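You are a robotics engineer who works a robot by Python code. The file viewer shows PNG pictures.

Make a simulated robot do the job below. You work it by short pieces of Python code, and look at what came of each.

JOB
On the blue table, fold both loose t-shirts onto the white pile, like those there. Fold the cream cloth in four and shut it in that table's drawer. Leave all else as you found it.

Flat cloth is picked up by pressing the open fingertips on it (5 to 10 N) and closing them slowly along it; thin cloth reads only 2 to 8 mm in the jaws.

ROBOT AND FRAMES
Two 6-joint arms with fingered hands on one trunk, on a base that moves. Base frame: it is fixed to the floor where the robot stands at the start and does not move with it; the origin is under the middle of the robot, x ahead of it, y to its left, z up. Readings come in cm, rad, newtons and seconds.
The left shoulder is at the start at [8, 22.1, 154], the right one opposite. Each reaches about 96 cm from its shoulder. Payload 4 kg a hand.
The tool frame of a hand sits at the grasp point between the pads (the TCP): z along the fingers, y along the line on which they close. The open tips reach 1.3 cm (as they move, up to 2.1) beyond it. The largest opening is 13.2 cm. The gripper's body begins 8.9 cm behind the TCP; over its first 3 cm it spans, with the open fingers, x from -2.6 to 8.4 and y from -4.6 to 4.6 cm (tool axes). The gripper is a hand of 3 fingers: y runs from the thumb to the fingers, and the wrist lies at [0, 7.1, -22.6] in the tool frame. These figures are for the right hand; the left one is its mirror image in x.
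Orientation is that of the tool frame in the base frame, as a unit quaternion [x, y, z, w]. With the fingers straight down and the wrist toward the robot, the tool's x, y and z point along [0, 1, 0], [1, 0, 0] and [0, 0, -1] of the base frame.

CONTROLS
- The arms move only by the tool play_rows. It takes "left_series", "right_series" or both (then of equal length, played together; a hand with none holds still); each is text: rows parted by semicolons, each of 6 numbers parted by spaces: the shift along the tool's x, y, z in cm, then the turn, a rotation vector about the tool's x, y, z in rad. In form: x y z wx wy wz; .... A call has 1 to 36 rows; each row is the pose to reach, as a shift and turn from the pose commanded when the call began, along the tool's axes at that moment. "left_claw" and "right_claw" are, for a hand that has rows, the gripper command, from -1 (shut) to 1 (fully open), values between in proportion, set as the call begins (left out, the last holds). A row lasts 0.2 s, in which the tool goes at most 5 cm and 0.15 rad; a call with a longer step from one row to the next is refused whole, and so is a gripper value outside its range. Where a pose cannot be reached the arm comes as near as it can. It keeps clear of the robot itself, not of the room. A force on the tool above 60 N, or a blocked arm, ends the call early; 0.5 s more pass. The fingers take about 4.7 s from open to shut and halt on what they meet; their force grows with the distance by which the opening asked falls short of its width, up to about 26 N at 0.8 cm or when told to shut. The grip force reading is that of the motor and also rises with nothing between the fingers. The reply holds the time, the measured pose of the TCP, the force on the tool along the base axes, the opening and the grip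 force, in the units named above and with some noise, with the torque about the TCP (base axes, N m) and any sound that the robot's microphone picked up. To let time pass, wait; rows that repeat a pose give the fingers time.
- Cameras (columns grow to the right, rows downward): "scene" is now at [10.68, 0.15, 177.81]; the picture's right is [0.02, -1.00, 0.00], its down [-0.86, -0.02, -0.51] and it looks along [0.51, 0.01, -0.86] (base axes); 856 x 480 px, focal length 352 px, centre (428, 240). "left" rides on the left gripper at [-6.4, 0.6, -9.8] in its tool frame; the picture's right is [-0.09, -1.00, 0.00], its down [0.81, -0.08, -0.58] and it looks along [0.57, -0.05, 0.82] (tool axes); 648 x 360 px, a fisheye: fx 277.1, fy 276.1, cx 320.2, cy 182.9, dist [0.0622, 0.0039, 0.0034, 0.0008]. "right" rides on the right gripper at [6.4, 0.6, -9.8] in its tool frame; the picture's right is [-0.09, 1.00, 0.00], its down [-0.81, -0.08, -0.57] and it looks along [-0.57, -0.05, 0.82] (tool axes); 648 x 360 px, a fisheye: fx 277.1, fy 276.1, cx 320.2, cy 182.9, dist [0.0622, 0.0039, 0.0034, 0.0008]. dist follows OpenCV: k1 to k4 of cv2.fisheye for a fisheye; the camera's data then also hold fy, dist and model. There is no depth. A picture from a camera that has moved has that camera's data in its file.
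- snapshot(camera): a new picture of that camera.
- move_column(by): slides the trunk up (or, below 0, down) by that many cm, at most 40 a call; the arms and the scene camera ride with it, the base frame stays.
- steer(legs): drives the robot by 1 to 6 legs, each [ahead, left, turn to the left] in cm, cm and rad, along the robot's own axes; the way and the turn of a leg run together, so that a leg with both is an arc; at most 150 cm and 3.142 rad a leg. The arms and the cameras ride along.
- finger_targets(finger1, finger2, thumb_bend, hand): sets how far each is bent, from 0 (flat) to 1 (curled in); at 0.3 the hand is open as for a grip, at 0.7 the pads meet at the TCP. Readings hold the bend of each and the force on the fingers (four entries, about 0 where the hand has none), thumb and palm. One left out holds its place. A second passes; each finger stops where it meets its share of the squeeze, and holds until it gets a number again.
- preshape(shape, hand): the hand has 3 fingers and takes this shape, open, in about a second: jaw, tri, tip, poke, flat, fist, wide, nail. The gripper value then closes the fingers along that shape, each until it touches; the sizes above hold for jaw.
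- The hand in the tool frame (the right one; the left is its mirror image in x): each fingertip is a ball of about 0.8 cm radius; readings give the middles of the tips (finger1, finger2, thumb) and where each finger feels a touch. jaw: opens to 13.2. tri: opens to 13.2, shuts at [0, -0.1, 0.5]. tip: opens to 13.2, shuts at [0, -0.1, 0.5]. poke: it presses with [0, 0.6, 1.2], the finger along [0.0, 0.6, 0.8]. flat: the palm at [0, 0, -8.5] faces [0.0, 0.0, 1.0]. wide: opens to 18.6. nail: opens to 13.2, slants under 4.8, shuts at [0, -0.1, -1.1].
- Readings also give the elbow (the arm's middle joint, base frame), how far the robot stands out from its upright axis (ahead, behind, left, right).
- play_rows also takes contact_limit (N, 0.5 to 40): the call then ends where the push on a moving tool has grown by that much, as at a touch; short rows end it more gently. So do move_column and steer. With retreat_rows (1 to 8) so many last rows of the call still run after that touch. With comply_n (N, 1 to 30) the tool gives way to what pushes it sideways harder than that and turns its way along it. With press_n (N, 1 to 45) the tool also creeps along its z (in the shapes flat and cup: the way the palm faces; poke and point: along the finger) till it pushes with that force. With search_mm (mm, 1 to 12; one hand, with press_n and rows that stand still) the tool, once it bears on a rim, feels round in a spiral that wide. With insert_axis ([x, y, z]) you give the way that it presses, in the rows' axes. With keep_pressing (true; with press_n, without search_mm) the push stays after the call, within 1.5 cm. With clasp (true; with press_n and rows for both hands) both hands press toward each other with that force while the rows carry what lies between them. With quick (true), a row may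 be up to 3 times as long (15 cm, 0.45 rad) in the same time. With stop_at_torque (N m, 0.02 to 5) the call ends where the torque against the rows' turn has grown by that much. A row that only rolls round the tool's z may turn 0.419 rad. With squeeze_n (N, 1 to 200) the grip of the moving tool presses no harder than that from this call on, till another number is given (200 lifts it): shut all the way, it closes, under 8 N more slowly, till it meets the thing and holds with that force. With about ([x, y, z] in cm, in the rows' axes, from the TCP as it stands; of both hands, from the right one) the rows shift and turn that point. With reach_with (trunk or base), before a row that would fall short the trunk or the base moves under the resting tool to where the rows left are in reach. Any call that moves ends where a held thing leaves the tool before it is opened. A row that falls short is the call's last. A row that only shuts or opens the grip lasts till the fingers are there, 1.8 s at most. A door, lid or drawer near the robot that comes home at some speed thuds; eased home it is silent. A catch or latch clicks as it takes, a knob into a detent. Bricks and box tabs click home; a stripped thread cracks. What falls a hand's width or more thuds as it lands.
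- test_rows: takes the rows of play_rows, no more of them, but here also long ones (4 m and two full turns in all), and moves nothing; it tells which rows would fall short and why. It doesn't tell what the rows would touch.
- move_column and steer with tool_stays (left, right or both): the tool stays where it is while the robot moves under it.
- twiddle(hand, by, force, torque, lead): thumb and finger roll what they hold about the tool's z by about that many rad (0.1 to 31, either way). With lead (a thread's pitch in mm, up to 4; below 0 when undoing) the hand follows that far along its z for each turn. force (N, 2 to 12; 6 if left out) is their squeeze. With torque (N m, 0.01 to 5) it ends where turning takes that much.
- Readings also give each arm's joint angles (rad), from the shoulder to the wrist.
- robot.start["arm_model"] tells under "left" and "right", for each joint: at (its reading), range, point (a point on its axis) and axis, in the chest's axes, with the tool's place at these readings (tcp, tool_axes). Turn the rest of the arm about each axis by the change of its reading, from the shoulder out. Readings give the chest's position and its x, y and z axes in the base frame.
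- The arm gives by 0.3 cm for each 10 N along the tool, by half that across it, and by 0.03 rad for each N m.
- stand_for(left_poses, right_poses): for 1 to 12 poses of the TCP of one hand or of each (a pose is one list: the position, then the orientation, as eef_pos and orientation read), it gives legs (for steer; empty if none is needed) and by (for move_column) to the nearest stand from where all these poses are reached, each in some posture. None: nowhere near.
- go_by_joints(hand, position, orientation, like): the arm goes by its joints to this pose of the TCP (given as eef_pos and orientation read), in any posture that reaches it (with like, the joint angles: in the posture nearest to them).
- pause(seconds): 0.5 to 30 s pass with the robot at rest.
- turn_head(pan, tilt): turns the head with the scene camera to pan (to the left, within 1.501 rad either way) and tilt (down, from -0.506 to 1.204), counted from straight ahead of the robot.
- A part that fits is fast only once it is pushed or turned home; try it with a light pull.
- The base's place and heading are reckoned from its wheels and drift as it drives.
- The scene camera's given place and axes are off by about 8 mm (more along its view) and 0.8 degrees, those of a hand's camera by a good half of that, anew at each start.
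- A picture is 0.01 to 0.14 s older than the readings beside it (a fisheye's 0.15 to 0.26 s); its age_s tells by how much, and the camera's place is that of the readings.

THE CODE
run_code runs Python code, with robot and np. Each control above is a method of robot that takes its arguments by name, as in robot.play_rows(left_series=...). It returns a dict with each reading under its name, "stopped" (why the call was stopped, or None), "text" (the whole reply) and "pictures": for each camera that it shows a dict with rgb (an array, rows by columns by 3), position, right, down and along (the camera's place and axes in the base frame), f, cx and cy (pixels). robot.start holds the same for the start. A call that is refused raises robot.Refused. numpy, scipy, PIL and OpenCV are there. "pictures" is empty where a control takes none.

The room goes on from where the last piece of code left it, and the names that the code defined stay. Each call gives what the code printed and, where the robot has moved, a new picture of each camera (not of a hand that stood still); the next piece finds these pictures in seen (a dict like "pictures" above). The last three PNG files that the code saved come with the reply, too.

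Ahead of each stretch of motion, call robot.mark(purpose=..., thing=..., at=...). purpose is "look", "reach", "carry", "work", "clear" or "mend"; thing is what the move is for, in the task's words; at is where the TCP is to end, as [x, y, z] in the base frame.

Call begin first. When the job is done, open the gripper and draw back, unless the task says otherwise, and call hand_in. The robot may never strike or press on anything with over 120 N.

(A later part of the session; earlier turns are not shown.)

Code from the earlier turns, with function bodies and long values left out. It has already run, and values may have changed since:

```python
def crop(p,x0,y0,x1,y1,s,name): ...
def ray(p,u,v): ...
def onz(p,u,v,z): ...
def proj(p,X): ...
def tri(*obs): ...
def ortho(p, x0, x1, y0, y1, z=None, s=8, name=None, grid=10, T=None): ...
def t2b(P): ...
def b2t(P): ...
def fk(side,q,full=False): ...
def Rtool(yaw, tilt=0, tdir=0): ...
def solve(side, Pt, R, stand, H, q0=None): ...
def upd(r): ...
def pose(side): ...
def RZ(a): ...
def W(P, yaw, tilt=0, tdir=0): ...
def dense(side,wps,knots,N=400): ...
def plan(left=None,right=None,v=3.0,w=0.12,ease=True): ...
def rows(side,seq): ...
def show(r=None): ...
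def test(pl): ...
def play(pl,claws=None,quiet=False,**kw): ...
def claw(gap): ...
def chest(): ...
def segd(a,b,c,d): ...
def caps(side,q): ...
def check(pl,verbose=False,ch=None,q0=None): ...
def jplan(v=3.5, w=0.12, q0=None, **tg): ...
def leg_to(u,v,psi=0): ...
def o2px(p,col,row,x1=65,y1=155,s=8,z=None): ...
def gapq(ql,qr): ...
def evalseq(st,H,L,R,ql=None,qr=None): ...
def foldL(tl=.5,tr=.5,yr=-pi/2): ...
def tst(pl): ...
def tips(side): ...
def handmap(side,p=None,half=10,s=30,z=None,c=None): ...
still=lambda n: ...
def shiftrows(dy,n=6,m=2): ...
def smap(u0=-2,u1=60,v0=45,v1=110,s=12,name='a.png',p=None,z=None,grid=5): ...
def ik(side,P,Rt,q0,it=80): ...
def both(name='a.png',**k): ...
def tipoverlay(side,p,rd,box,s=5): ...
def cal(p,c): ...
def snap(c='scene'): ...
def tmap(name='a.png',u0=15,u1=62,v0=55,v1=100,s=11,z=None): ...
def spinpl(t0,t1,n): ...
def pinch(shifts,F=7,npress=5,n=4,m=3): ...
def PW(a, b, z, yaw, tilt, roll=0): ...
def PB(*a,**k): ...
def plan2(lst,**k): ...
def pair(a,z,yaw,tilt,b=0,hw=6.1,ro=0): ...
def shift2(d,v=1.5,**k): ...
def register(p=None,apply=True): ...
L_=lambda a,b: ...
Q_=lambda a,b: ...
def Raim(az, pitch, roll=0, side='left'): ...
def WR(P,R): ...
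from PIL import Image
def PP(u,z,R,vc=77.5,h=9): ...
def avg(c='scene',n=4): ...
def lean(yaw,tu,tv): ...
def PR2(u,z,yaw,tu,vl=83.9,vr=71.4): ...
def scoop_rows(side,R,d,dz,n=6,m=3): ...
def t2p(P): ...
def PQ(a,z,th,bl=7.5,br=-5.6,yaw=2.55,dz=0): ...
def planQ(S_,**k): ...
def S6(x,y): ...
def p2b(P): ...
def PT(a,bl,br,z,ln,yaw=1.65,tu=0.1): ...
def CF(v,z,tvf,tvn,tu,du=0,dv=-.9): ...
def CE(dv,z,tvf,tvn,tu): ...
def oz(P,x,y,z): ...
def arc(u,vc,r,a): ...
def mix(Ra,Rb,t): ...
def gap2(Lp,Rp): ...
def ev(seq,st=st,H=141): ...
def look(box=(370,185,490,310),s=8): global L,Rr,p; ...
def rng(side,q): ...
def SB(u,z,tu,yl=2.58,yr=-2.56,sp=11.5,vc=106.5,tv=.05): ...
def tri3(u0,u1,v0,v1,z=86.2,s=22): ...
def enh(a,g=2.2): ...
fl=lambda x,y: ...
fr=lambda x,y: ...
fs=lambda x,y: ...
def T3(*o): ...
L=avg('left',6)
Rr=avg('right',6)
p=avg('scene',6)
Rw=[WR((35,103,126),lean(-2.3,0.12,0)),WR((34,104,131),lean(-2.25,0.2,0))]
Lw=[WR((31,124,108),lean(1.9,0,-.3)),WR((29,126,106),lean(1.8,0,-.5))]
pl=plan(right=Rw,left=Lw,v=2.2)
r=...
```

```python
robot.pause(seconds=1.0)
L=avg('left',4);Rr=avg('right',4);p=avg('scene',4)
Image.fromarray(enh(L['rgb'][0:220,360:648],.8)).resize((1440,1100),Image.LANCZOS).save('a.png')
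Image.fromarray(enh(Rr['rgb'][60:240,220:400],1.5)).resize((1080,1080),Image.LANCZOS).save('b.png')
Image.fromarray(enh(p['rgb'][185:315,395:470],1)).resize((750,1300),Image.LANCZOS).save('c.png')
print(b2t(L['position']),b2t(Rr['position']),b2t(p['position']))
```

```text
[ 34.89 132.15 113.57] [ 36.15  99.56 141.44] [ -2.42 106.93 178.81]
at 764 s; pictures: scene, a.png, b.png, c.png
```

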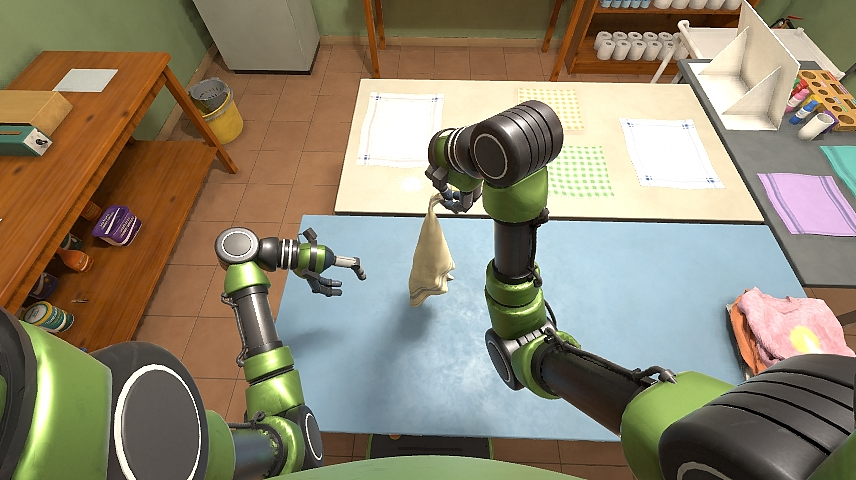

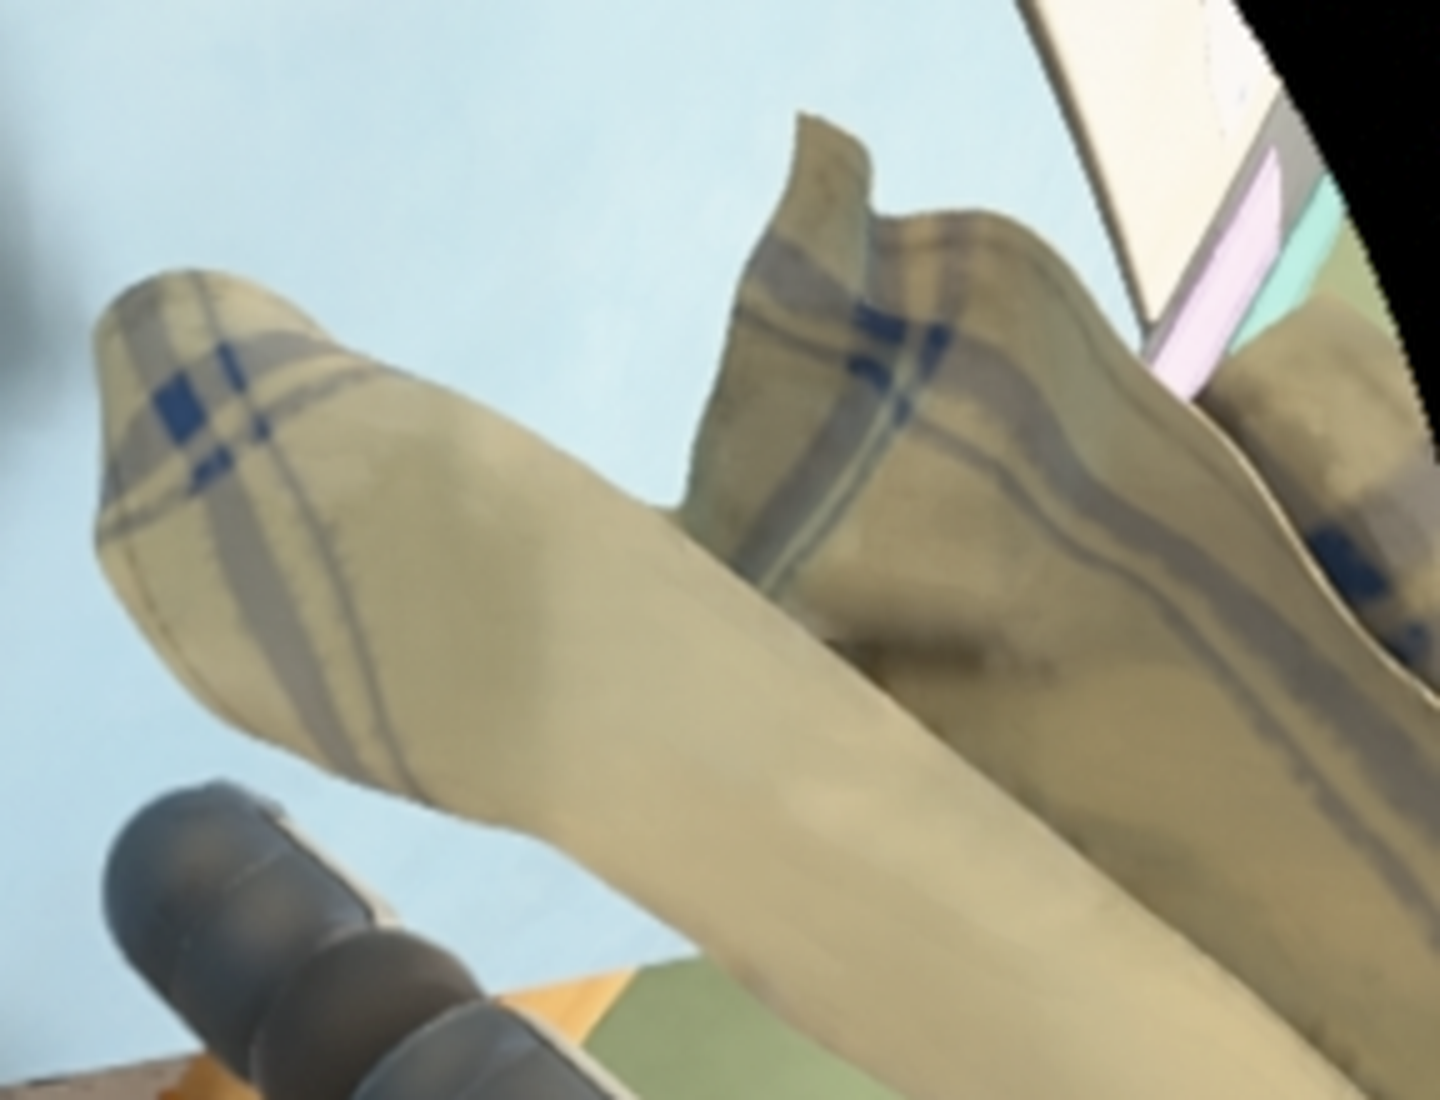

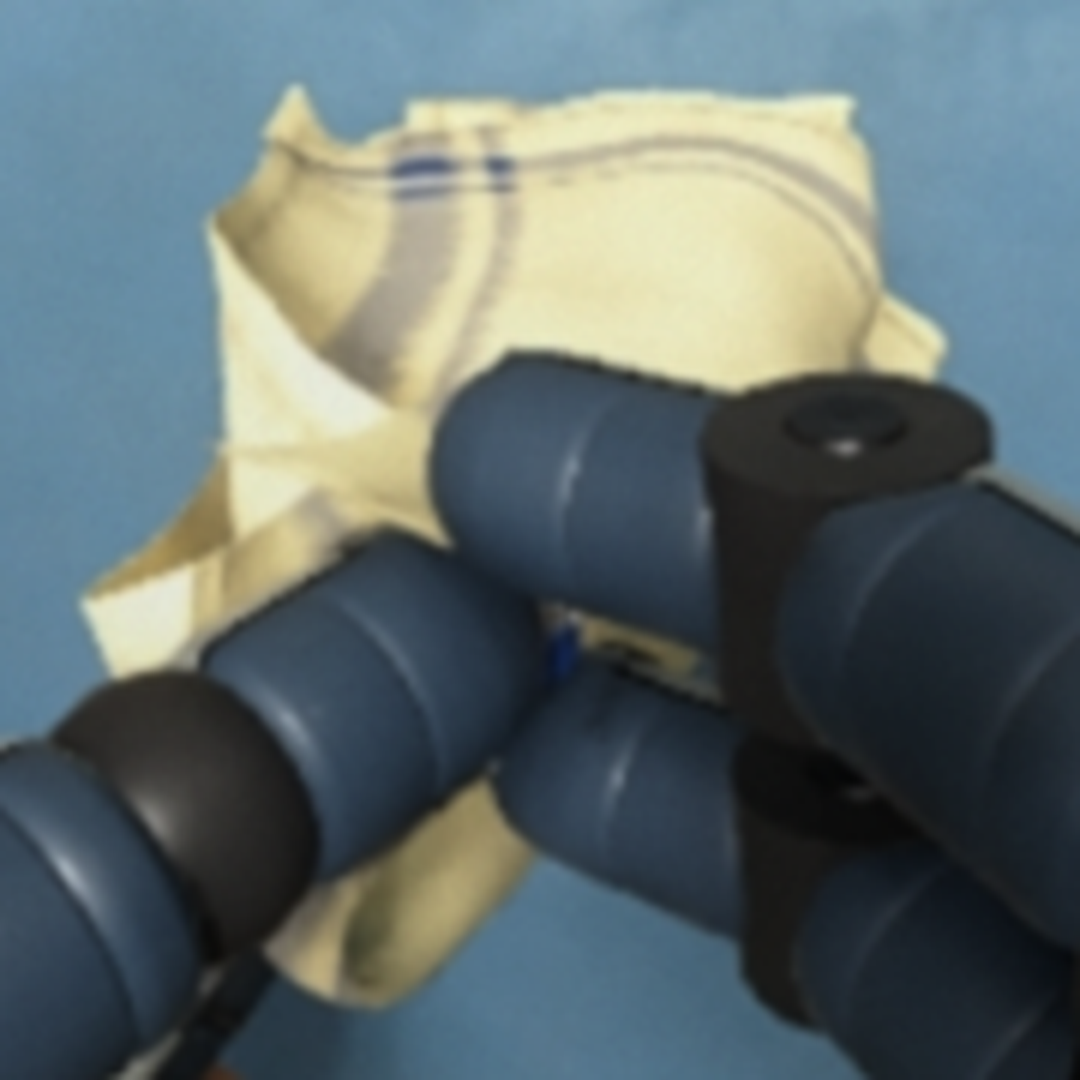

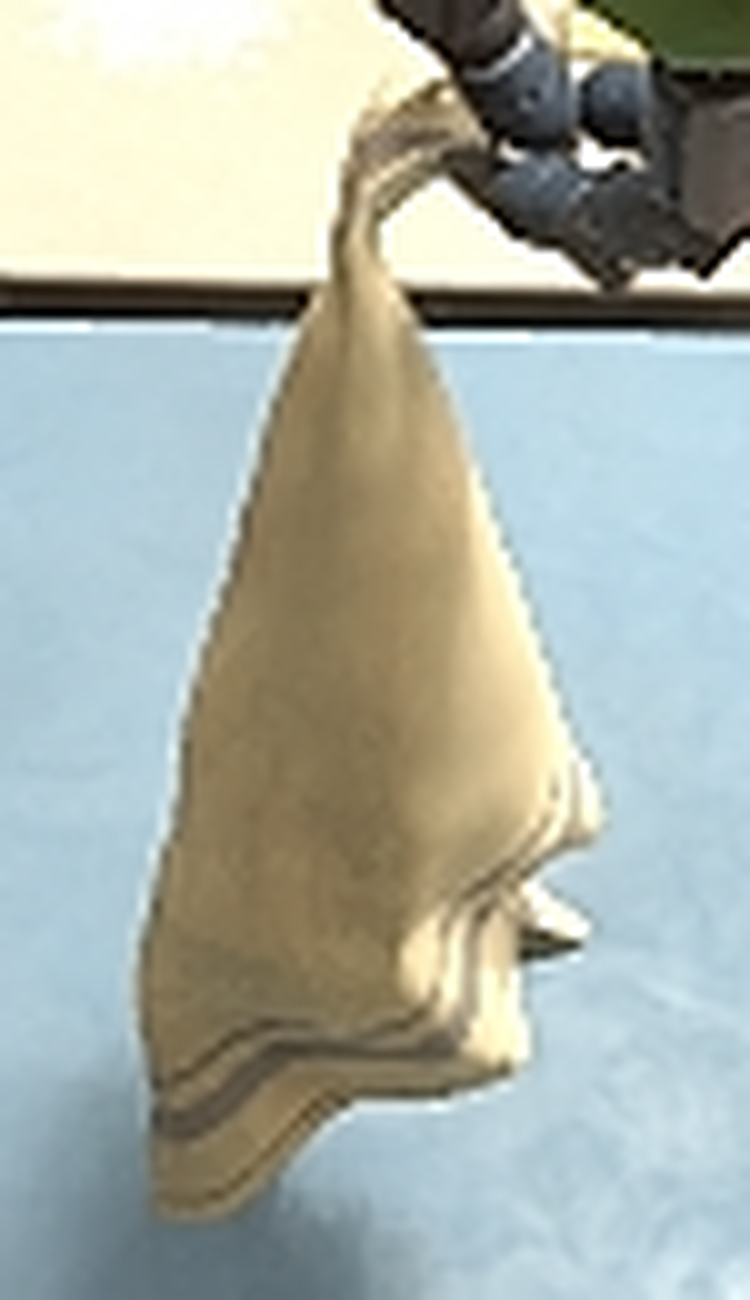

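```python
fl=lambda x,y:(L,360+x/5,y/5)
fr=lambda x,y:(Rr,220+x/6,60+y/6)
fs=lambda x,y:(p,395+x/10,185+y/10)
print('C tip LR',T3(fl(800,112),fr(297,87)),'LS',T3(fl(800,112),fs(590,940)),'RS',T3(fr(297,87),fs(590,940)))
print('B blue LR',T3(fl(1350,560),fr(425,168)))
print('D low LS',T3(fl(110,320),fs(190,1215)),T3(fl(190,270),fs(230,1215)))
# rays of C's features at plausible v
for nm,xy in [('Cblue',(885,325)),('C long edge kink',(985,210)),('C long edge',(1190,405)),('C short edge',(690,505)),('Dblue',(180,405))]:
    o,d=ray(*fl(*xy));o=b2t(o);d=b2t(ray(*fl(*xy))[0]+d)-o
    print(nm,[np.round(o+d*(v-o[1])/d[1],1).tolist() for v in (112,108,104,101)])
for nm,xy in [('R kink',(212,220)),('R2',(85,600)),('R3',(410,102)),('R4',(850,100)),('R5',(945,345)),('R6',(380,1005))]:
    print(nm,[oz(*fr(*xy),z).tolist() for z in (94,100,106,115)])
```

```text
C tip LR ([41.4, 110.4, 103.0], [1.1, 1.1]) LS ([39.0, 101.2, 96.7], [4.01, 4.01]) RS ([36.9, 105.6, 104.7], [6.73, 6.73])
B blue LR ([38.5, 107.3, 112.5], [0.24, 0.24])
D low LS ([30.6, 110.8, 90.2], [1.31, 1.31]) ([31.5, 109.5, 90.2], [2.14, 2.14])
Cblue [[37.7, 112.0, 106.2], [38.2, 108.0, 104.7], [38.8, 104.0, 103.3], [39.2, 101.0, 102.2]]
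C long edge kink [[39.7, 112.0, 106.7], [40.6, 108.0, 105.3], [41.6, 104.0, 103.9], [42.3, 101.0, 102.9]]
C long edge [[38.6, 112.0, 110.2], [39.4, 108.0, 109.5], [40.1, 104.0, 108.8], [40.7, 101.0, 108.3]]
C short edge [[34.2, 112.0, 105.0], [34.0, 108.0, 103.3], [33.9, 104.0, 101.6], [33.8, 101.0, 100.3]]
Dblue [[31.2, 112.0, 95.2], [30.5, 108.0, 91.5], [29.8, 104.0, 87.8], [29.2, 101.0, 85.1]]
R kink [[43.2, 118.0, 94.0], [42.3, 115.7, 100.0], [41.4, 113.4, 106.0], [40.1, 109.9, 115.0]]
R2 [[38.0, 130.8, 94.0], [37.8, 126.9, 100.0], [37.5, 122.9, 106.0], [37.2, 117.0, 115.0]]
R3 [[41.3, 111.2, 94.0], [40.7, 109.7, 100.0], [40.0, 108.2, 106.0], [39.0, 106.0, 115.0]]
R4 [[32.9, 102.0, 94.0], [33.3, 101.7, 100.0], [33.7, 101.4, 106.0], [34.4, 100.9, 115.0]]
R5 [[25.9, 104.6, 94.0], [27.2, 104.0, 100.0], [28.5, 103.3, 106.0], [30.4, 102.4, 115.0]]
R6 [[20.4, 134.9, 94.0], [22.4, 130.4, 100.0], [24.4, 125.9, 106.0], [27.4, 119.2, 115.0]]
at 764 s; pictures: none, as the robot has not moved
```

```python
Rw=[WR((44,112,130),lean(-2.05,0.25,0)),WR((51,118,128),lean(-1.9,0.3,0.05)),WR((46,113,125),lean(-1.9,0.25,0.05)),WR((38,104,113.5),lean(-1.95,0.1,0.05)),WR((30,95,101),lean(-2.0,0.05,0.05)),WR((23.5,88.5,91),lean(-2.05,0.05,0.05)),WR((21.5,86.5,89),lean(-2.05,0.05,0.05))]
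pl=plan(right=Rw,v=2.4)
check(pl)
if tst(pl):
    robot.mark(purpose='mend',thing='cream cloth',at=[float(x) for x in Rw[-1][0]])
    r=play(pl)
    look((350,220,550,380),6)
```

```text
right rows 36 maxerr 0.02@0 margins [1.37 0.76 0.2  2.09 0.07 0.2 ] qend [ 0.25 -0.39  0.    1.84  0.77 -1.31  1.64] maxdq 0.08
arm gap min 18.8@15
['every row is in reach']
t 771.7 stopped: None
  left T [ 29.01 126.   106.09] yaw 1.83 z [ 0.   -0.48 -0.88] F [0.8, -0.2, 1.2] gap 5.1 gf 0.0 ff [0.0, 0.0, 0.1, 0.1, 0.1, 0.0]
  right T [21.64 86.44 89.  ] yaw -2.05 z [ 0.05  0.05 -1.  ] F [-0.3, 0.1, -0.5] gap 0.02 gf 26.1 ff [0.0, 0.1, 0.0, 0.0, 0.1, 0.0]
  | right joints allow a turn about the tool's z of: [0.873, -1.222] | stops so far: 1
at 772 s; pictures: scene, right, a.png, c.png
```

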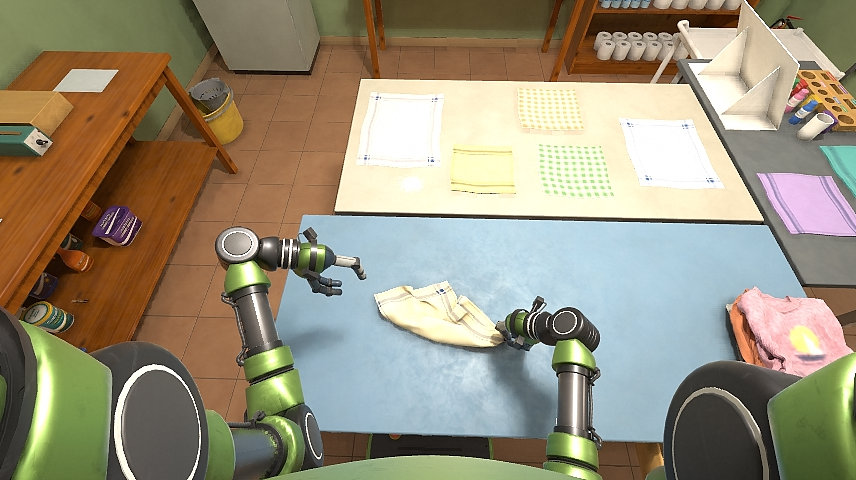

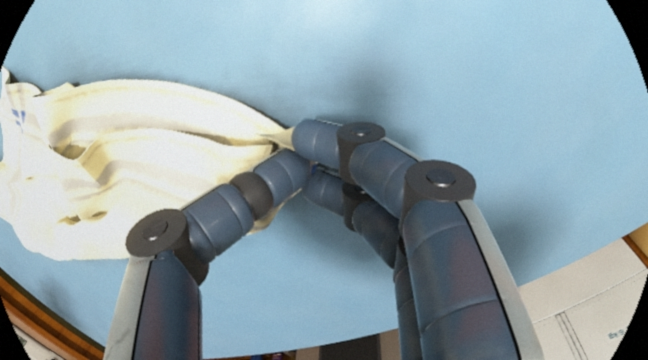

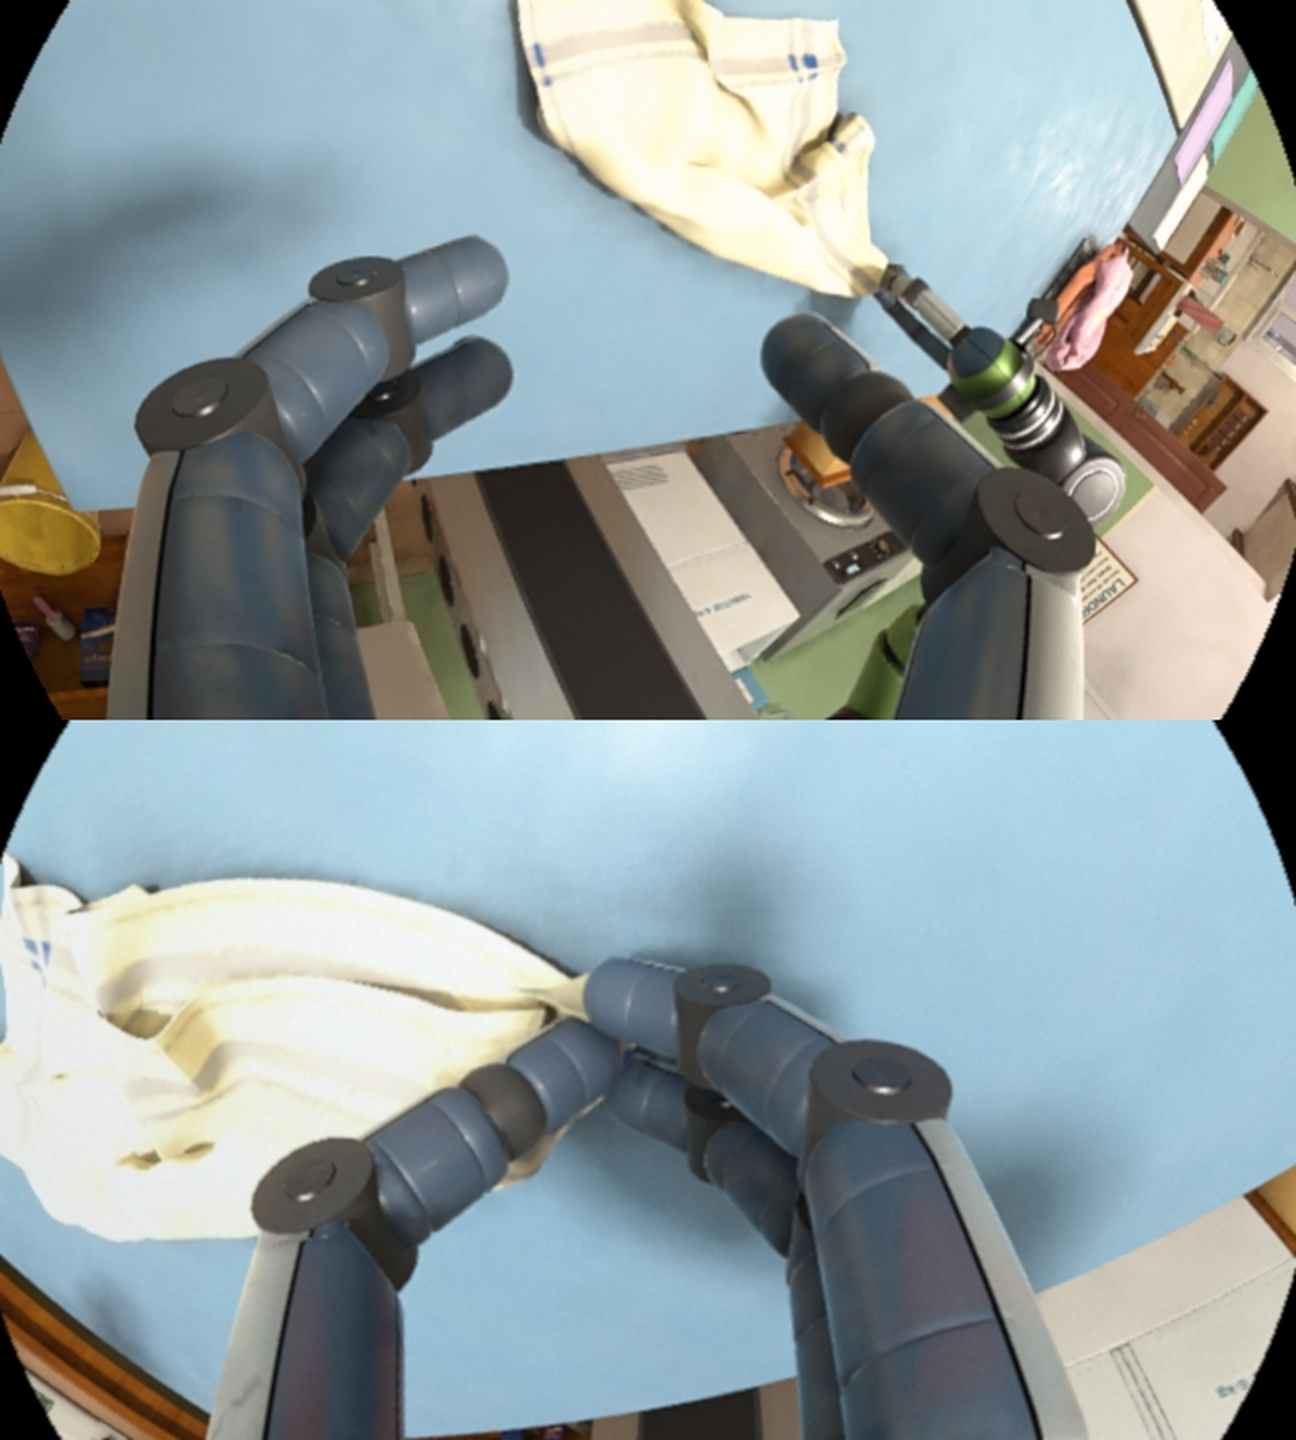

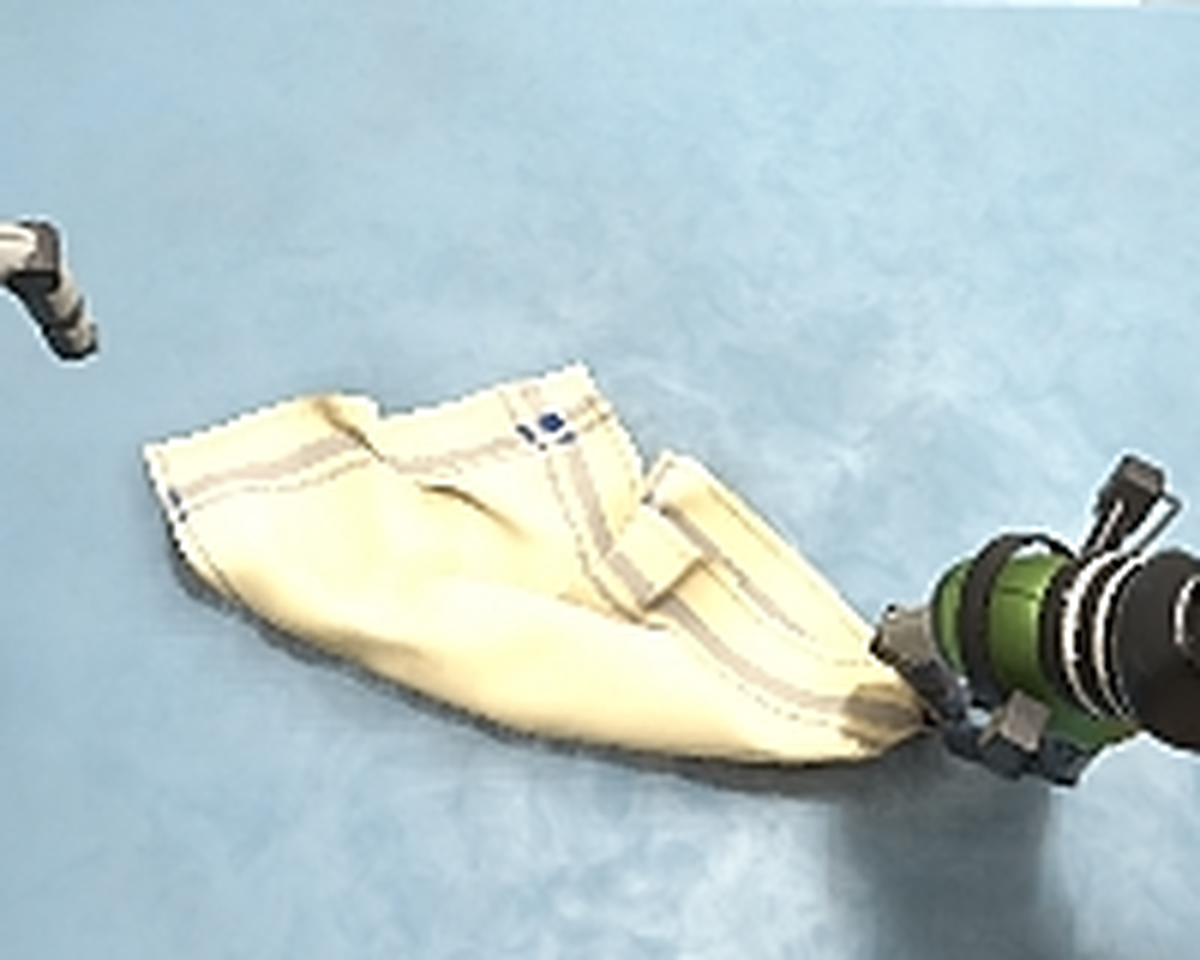

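```python
print(oz(p,350+583/6,220+363/6,85.7),oz(p,350+545/6,220+425/6,85.7),oz(p,350+380/6,220+412/6,85.7),oz(p,350+640/6,220+480/6,85.7),oz(p,350+665/6,220+452/6,85.7))
RLa=lean(1.87,0,0)
Lw=[WR((32,112,97),lean(1.87,0,-.15)),WR((34,105,91.5),RLa)]
pl=plan(left=Lw,v=3)
check(pl)
if tst(pl):
    robot.mark(purpose='mend',thing='cream cloth',at=[float(x) for x in t2b(np.array([34,105,86.5]))])
    r=play(pl,claws=dict(left=claw(4.3)))
    L=avg('left',3)
    Image.fromarray(enh(L['rgb'],1.6)).resize((1296,720),Image.LANCZOS).save('a.png')
    Image.fromarray(enh(handmap('left',p=L,half=10,s=40,z=85.8),1.6)).save('b.png')
```

```text
[ 38.9 102.3  85.7] [ 35.7 104.1  85.7] [ 36.2 111.9  85.7] [33.1 99.7 85.7] [34.5 98.5 85.7]
left rows 11 maxerr 0.00@5 margins [1.43 1.04 0.66 1.65 0.16 0.83] qend [-0.43  0.08  0.    1.49  0.56 -1.13  2.17] maxdq 0.10
arm gap min 14.2@10
['every row is in reach']
t 774.8 stopped: None
  left T [ 33.97 104.83  91.56] yaw 1.87 z [-0. -0. -1.] F [0.4, -0.2, 0.6] gap 4.22 gf 0.0 ff [0.0, 0.0, 0.0, 0.0, 0.1, 0.0]
  right T [21.62 86.37 88.95] yaw -2.05 z [ 0.05  0.06 -1.  ] F [0.1, -0.2, -0.9] gap 0.02 gf 25.9 ff [0.1, 0.1, 0.1, 0.0, 0.1, 0.0]
  | left joints allow a turn about the tool's z of: [1.571, -0.524] | stops so far: 1
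at 775 s; pictures: scene, left, a.png, b.png
```

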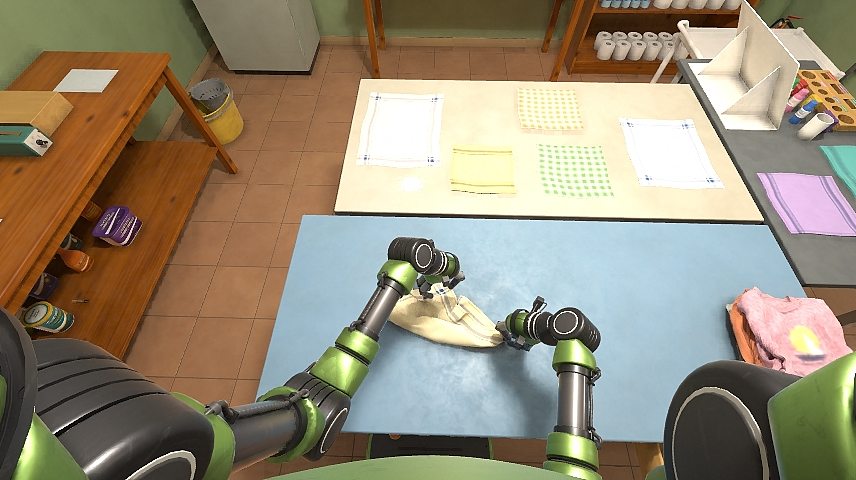

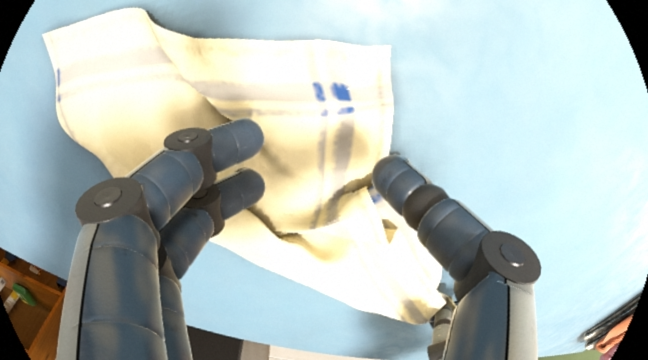

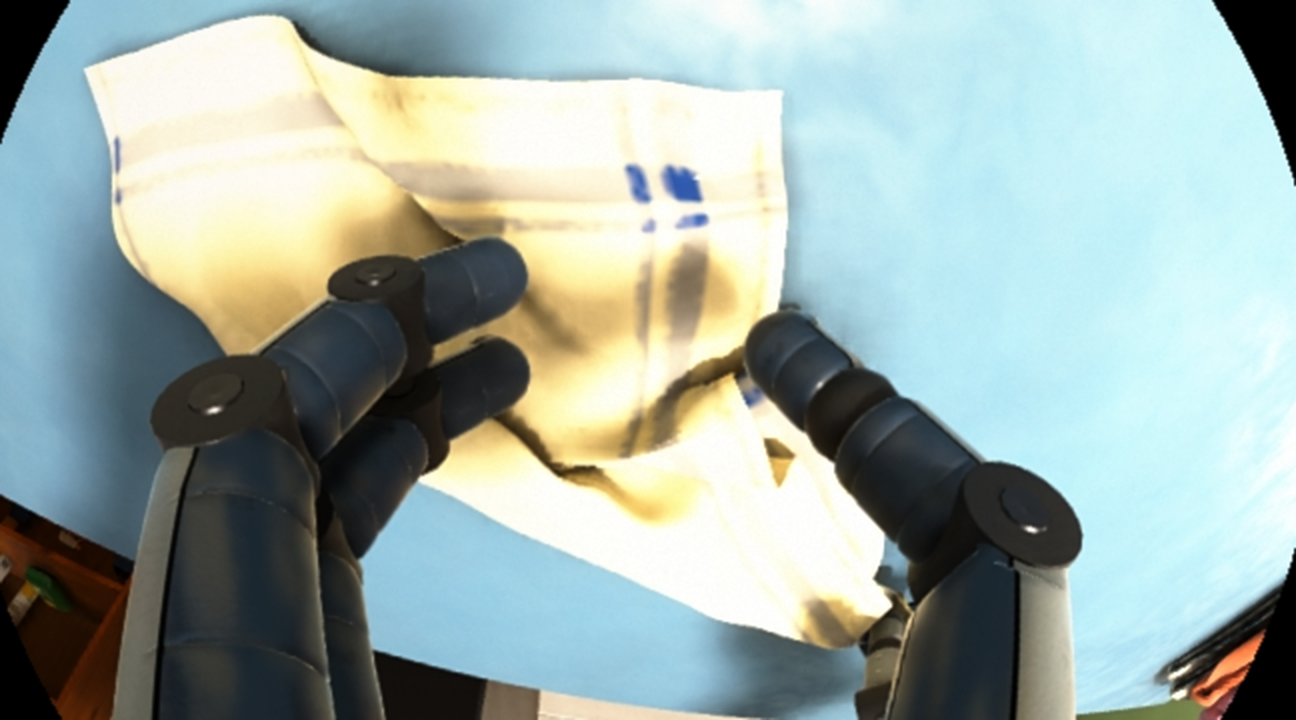

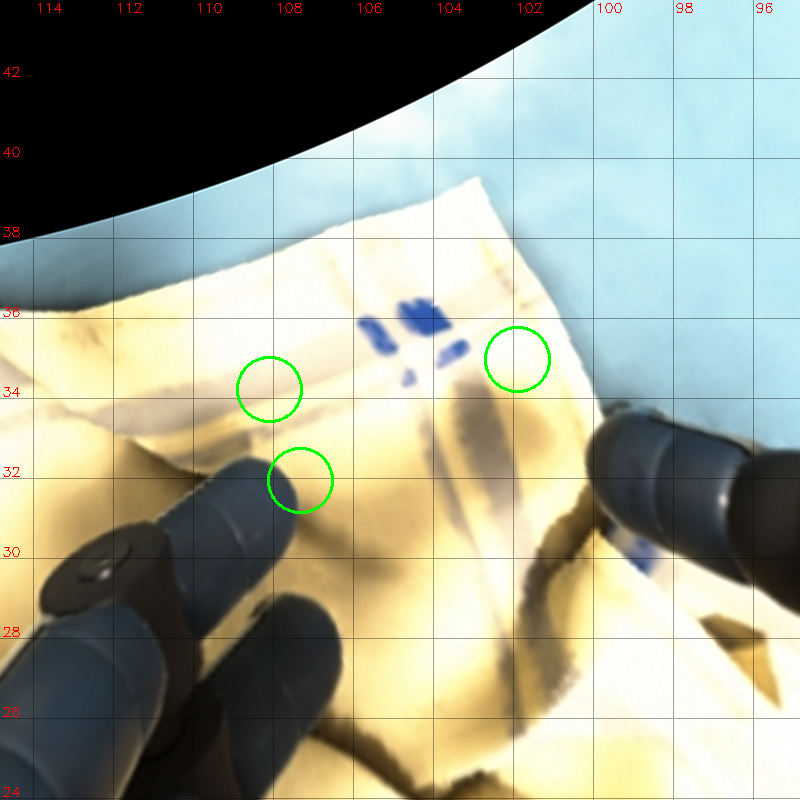

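```python
RLa=lean(1.95,0,0)
r=play(plan(left=[WR((36.4,105.1,88.5),RLa),WR((36.4,105.1,87.1),RLa)],v=1.6),quiet=True);print(b2t(tips('left')))
r=pinch(dict(left=0),F=8,npress=5,n=7,m=3)
pl=plan(left=[WR((36.4,105.1,88),RLa),WR((35.5,106.5,93),lean(2.05,0,0))],v=1.2)
r=play(pl)
look((350,220,550,380),6)
```

```text
[[ 36.4  108.35  86.67]
 [ 34.2  107.4   86.53]
 [ 37.67 102.25  86.74]]
pressed [('left', 86.5, [-1.3, 0.2, 9.1])]
t 782.5 stopped: None
  left T [ 36.59 105.01  86.53] yaw 1.95 z [ 0.01 -0.   -1.  ] F [0.5, -0.1, 8.4] gap 0.0 gf 25.7 ff [0.0, 0.0, 0.1, 0.0, 0.1, 0.1]
  right T [21.59 86.41 89.  ] yaw -2.05 z [ 0.05  0.06 -1.  ] F [0.5, -0.3, -0.7] gap 0.02 gf 25.8 ff [0.0, 0.0, 0.0, 0.1, 0.1, 0.0]
  | left_mean force: [0.82, -0.05, 7.37] | right_mean force: [0.28, -0.19, -0.66] | left joints allow a turn about the tool's z of: [5.411, -0.524] | stops so far: 1
t 784.6 stopped: None
  left T [ 35.39 106.63  92.68] yaw 2.05 z [-0.01 -0.   -1.  ] F [0.4, -0.1, 0.3] gap 0.0 gf 26.3 ff [0.0, 0.0, 0.0, 0.0, 0.1, 0.1]
  right T [21.61 86.41 88.99] yaw -2.05 z [ 0.05  0.06 -1.  ] F [-0.1, -0.1, -0.4] gap 0.02 gf 26.6 ff [0.0, 0.1, 0.1, 0.0, 0.1, 0.1]
  | left joints allow a turn about the tool's z of: [1.571, -0.349] | stops so far: 1
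at 785 s; pictures: scene, left, a.png, c.png
```

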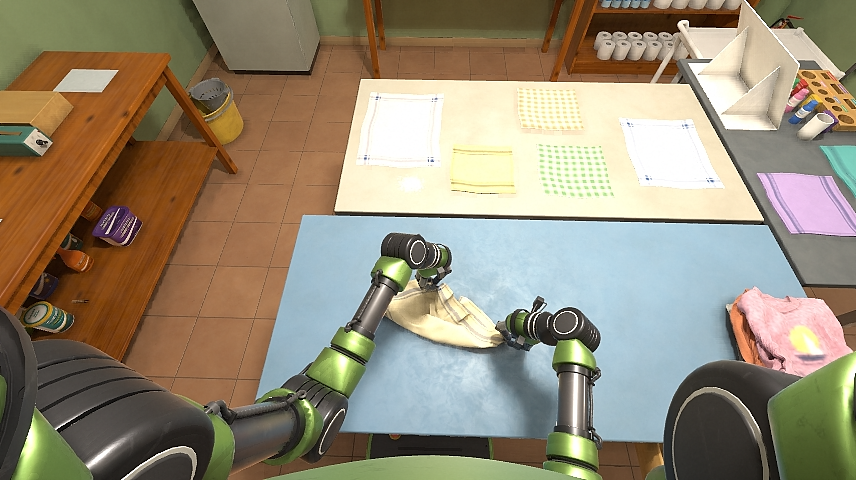

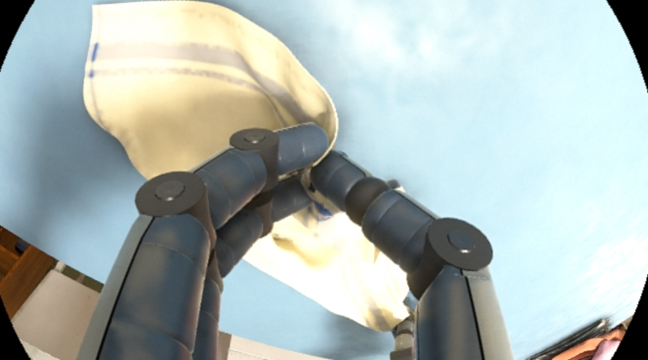

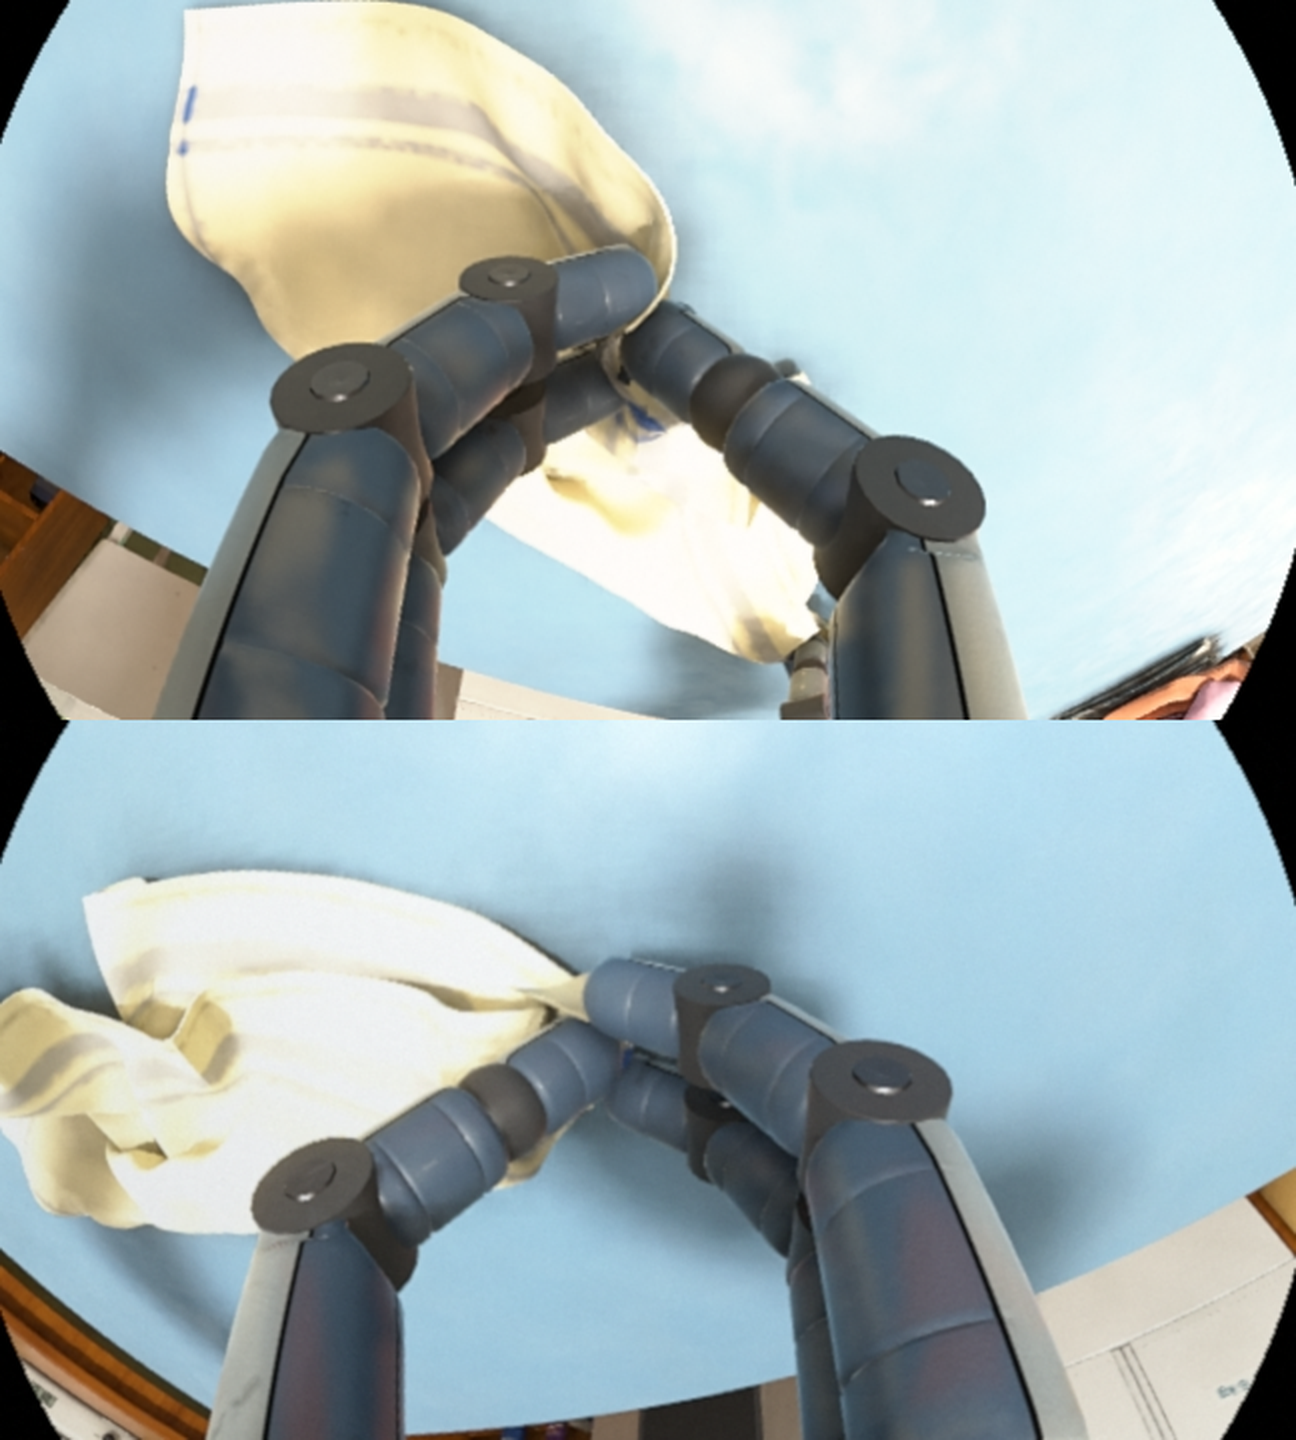

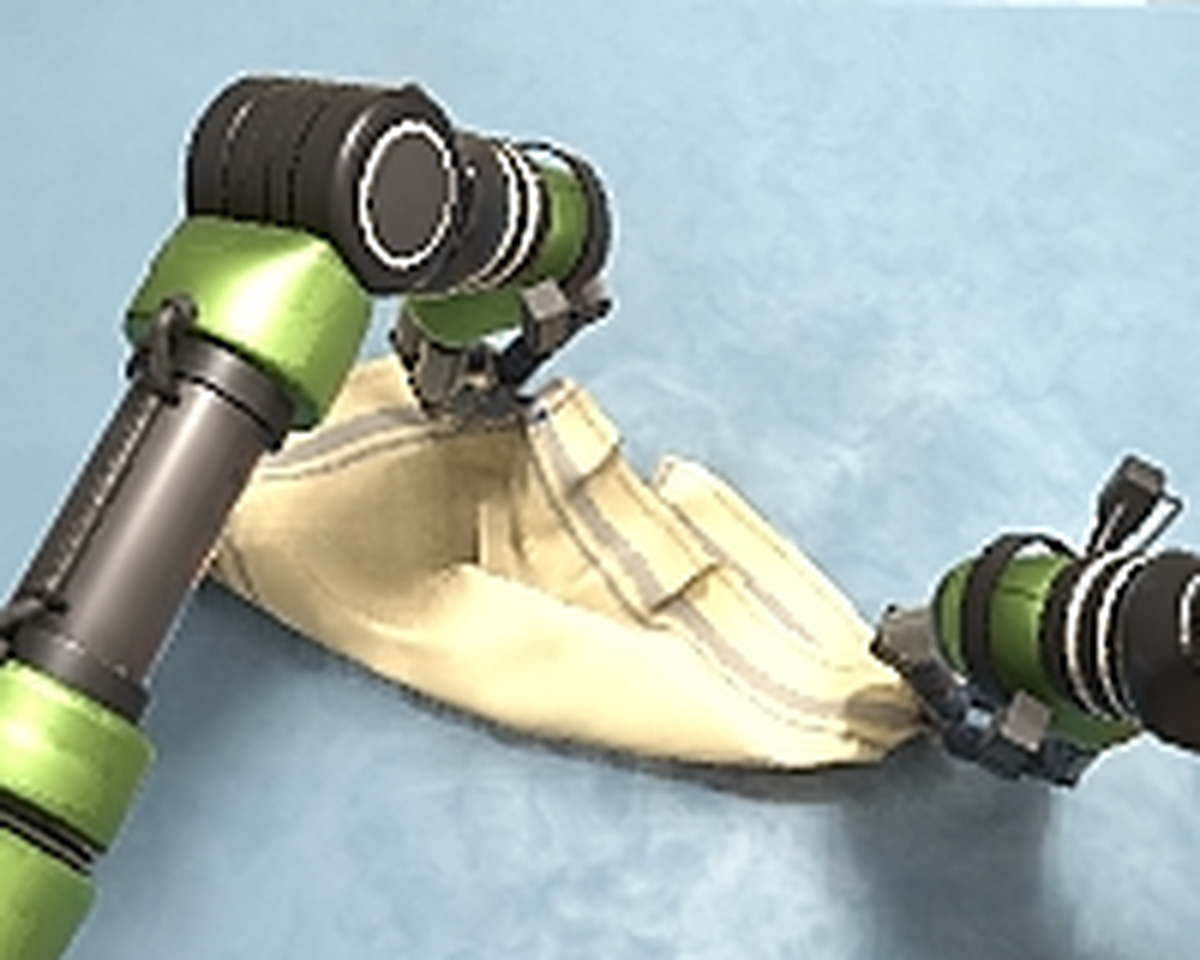

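```python
Lw=[WR((33,111,102),lean(2.25,0,0)),WR((30,117,112),lean(2.5,0.05,0)),WR((29,118.6,117),lean(2.6,0.1,0))]
Rw=[WR((24,86.5,100),lean(-2.3,0.05,0)),WR((28,87,112),lean(-2.6,0.05,0)),WR((29,87,117),lean(-2.7,0.1,0))]
pl=plan(left=Lw,right=Rw,v=2.4)
check(pl)
if tst(pl):
    robot.mark(purpose='mend',thing='cream cloth',at=[float(x) for x in Lw[-1][0]])
    r=play(pl)
    look((320,200,570,400),5)
```

```text
left rows 15 maxerr 0.01@0 margins [1.47 1.03 0.11 2.39 0.42 0.1 ] qend [-0.25 -0.1   0.    2.46  0.17 -1.59  2.9 ] maxdq 0.08
right rows 15 maxerr 0.01@14 margins [1.62 0.75 0.07 2.1  0.4  0.21] qend [ 0.03 -0.14  0.    2.49  0.29 -1.61  2.79] maxdq 0.10
arm gap min 16.6@0
['every row is in reach']
t 788.1 stopped: None
  left T [ 29.01 118.59 116.99] yaw 2.60 z [ 0.1  0.  -1. ] F [0.4, -0.2, 0.0] gap 0.0 gf 25.9 ff [0.0, 0.1, 0.1, 0.0, 0.1, 0.0]
  right T [ 28.91  87.15 117.01] yaw -2.70 z [ 0.1  -0.01 -0.99] F [0.2, 0.1, -1.2] gap 0.02 gf 26.4 ff [0.0, 0.0, 0.0, 0.0, 0.0, 0.0]
  | left joints allow a turn about the tool's z of: [0.873, 0.0] | right joints allow a turn about the tool's z of: [0.175, -0.873] | stops so far: 1
at 789 s; pictures: scene, right, left, a.png, c.png
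```

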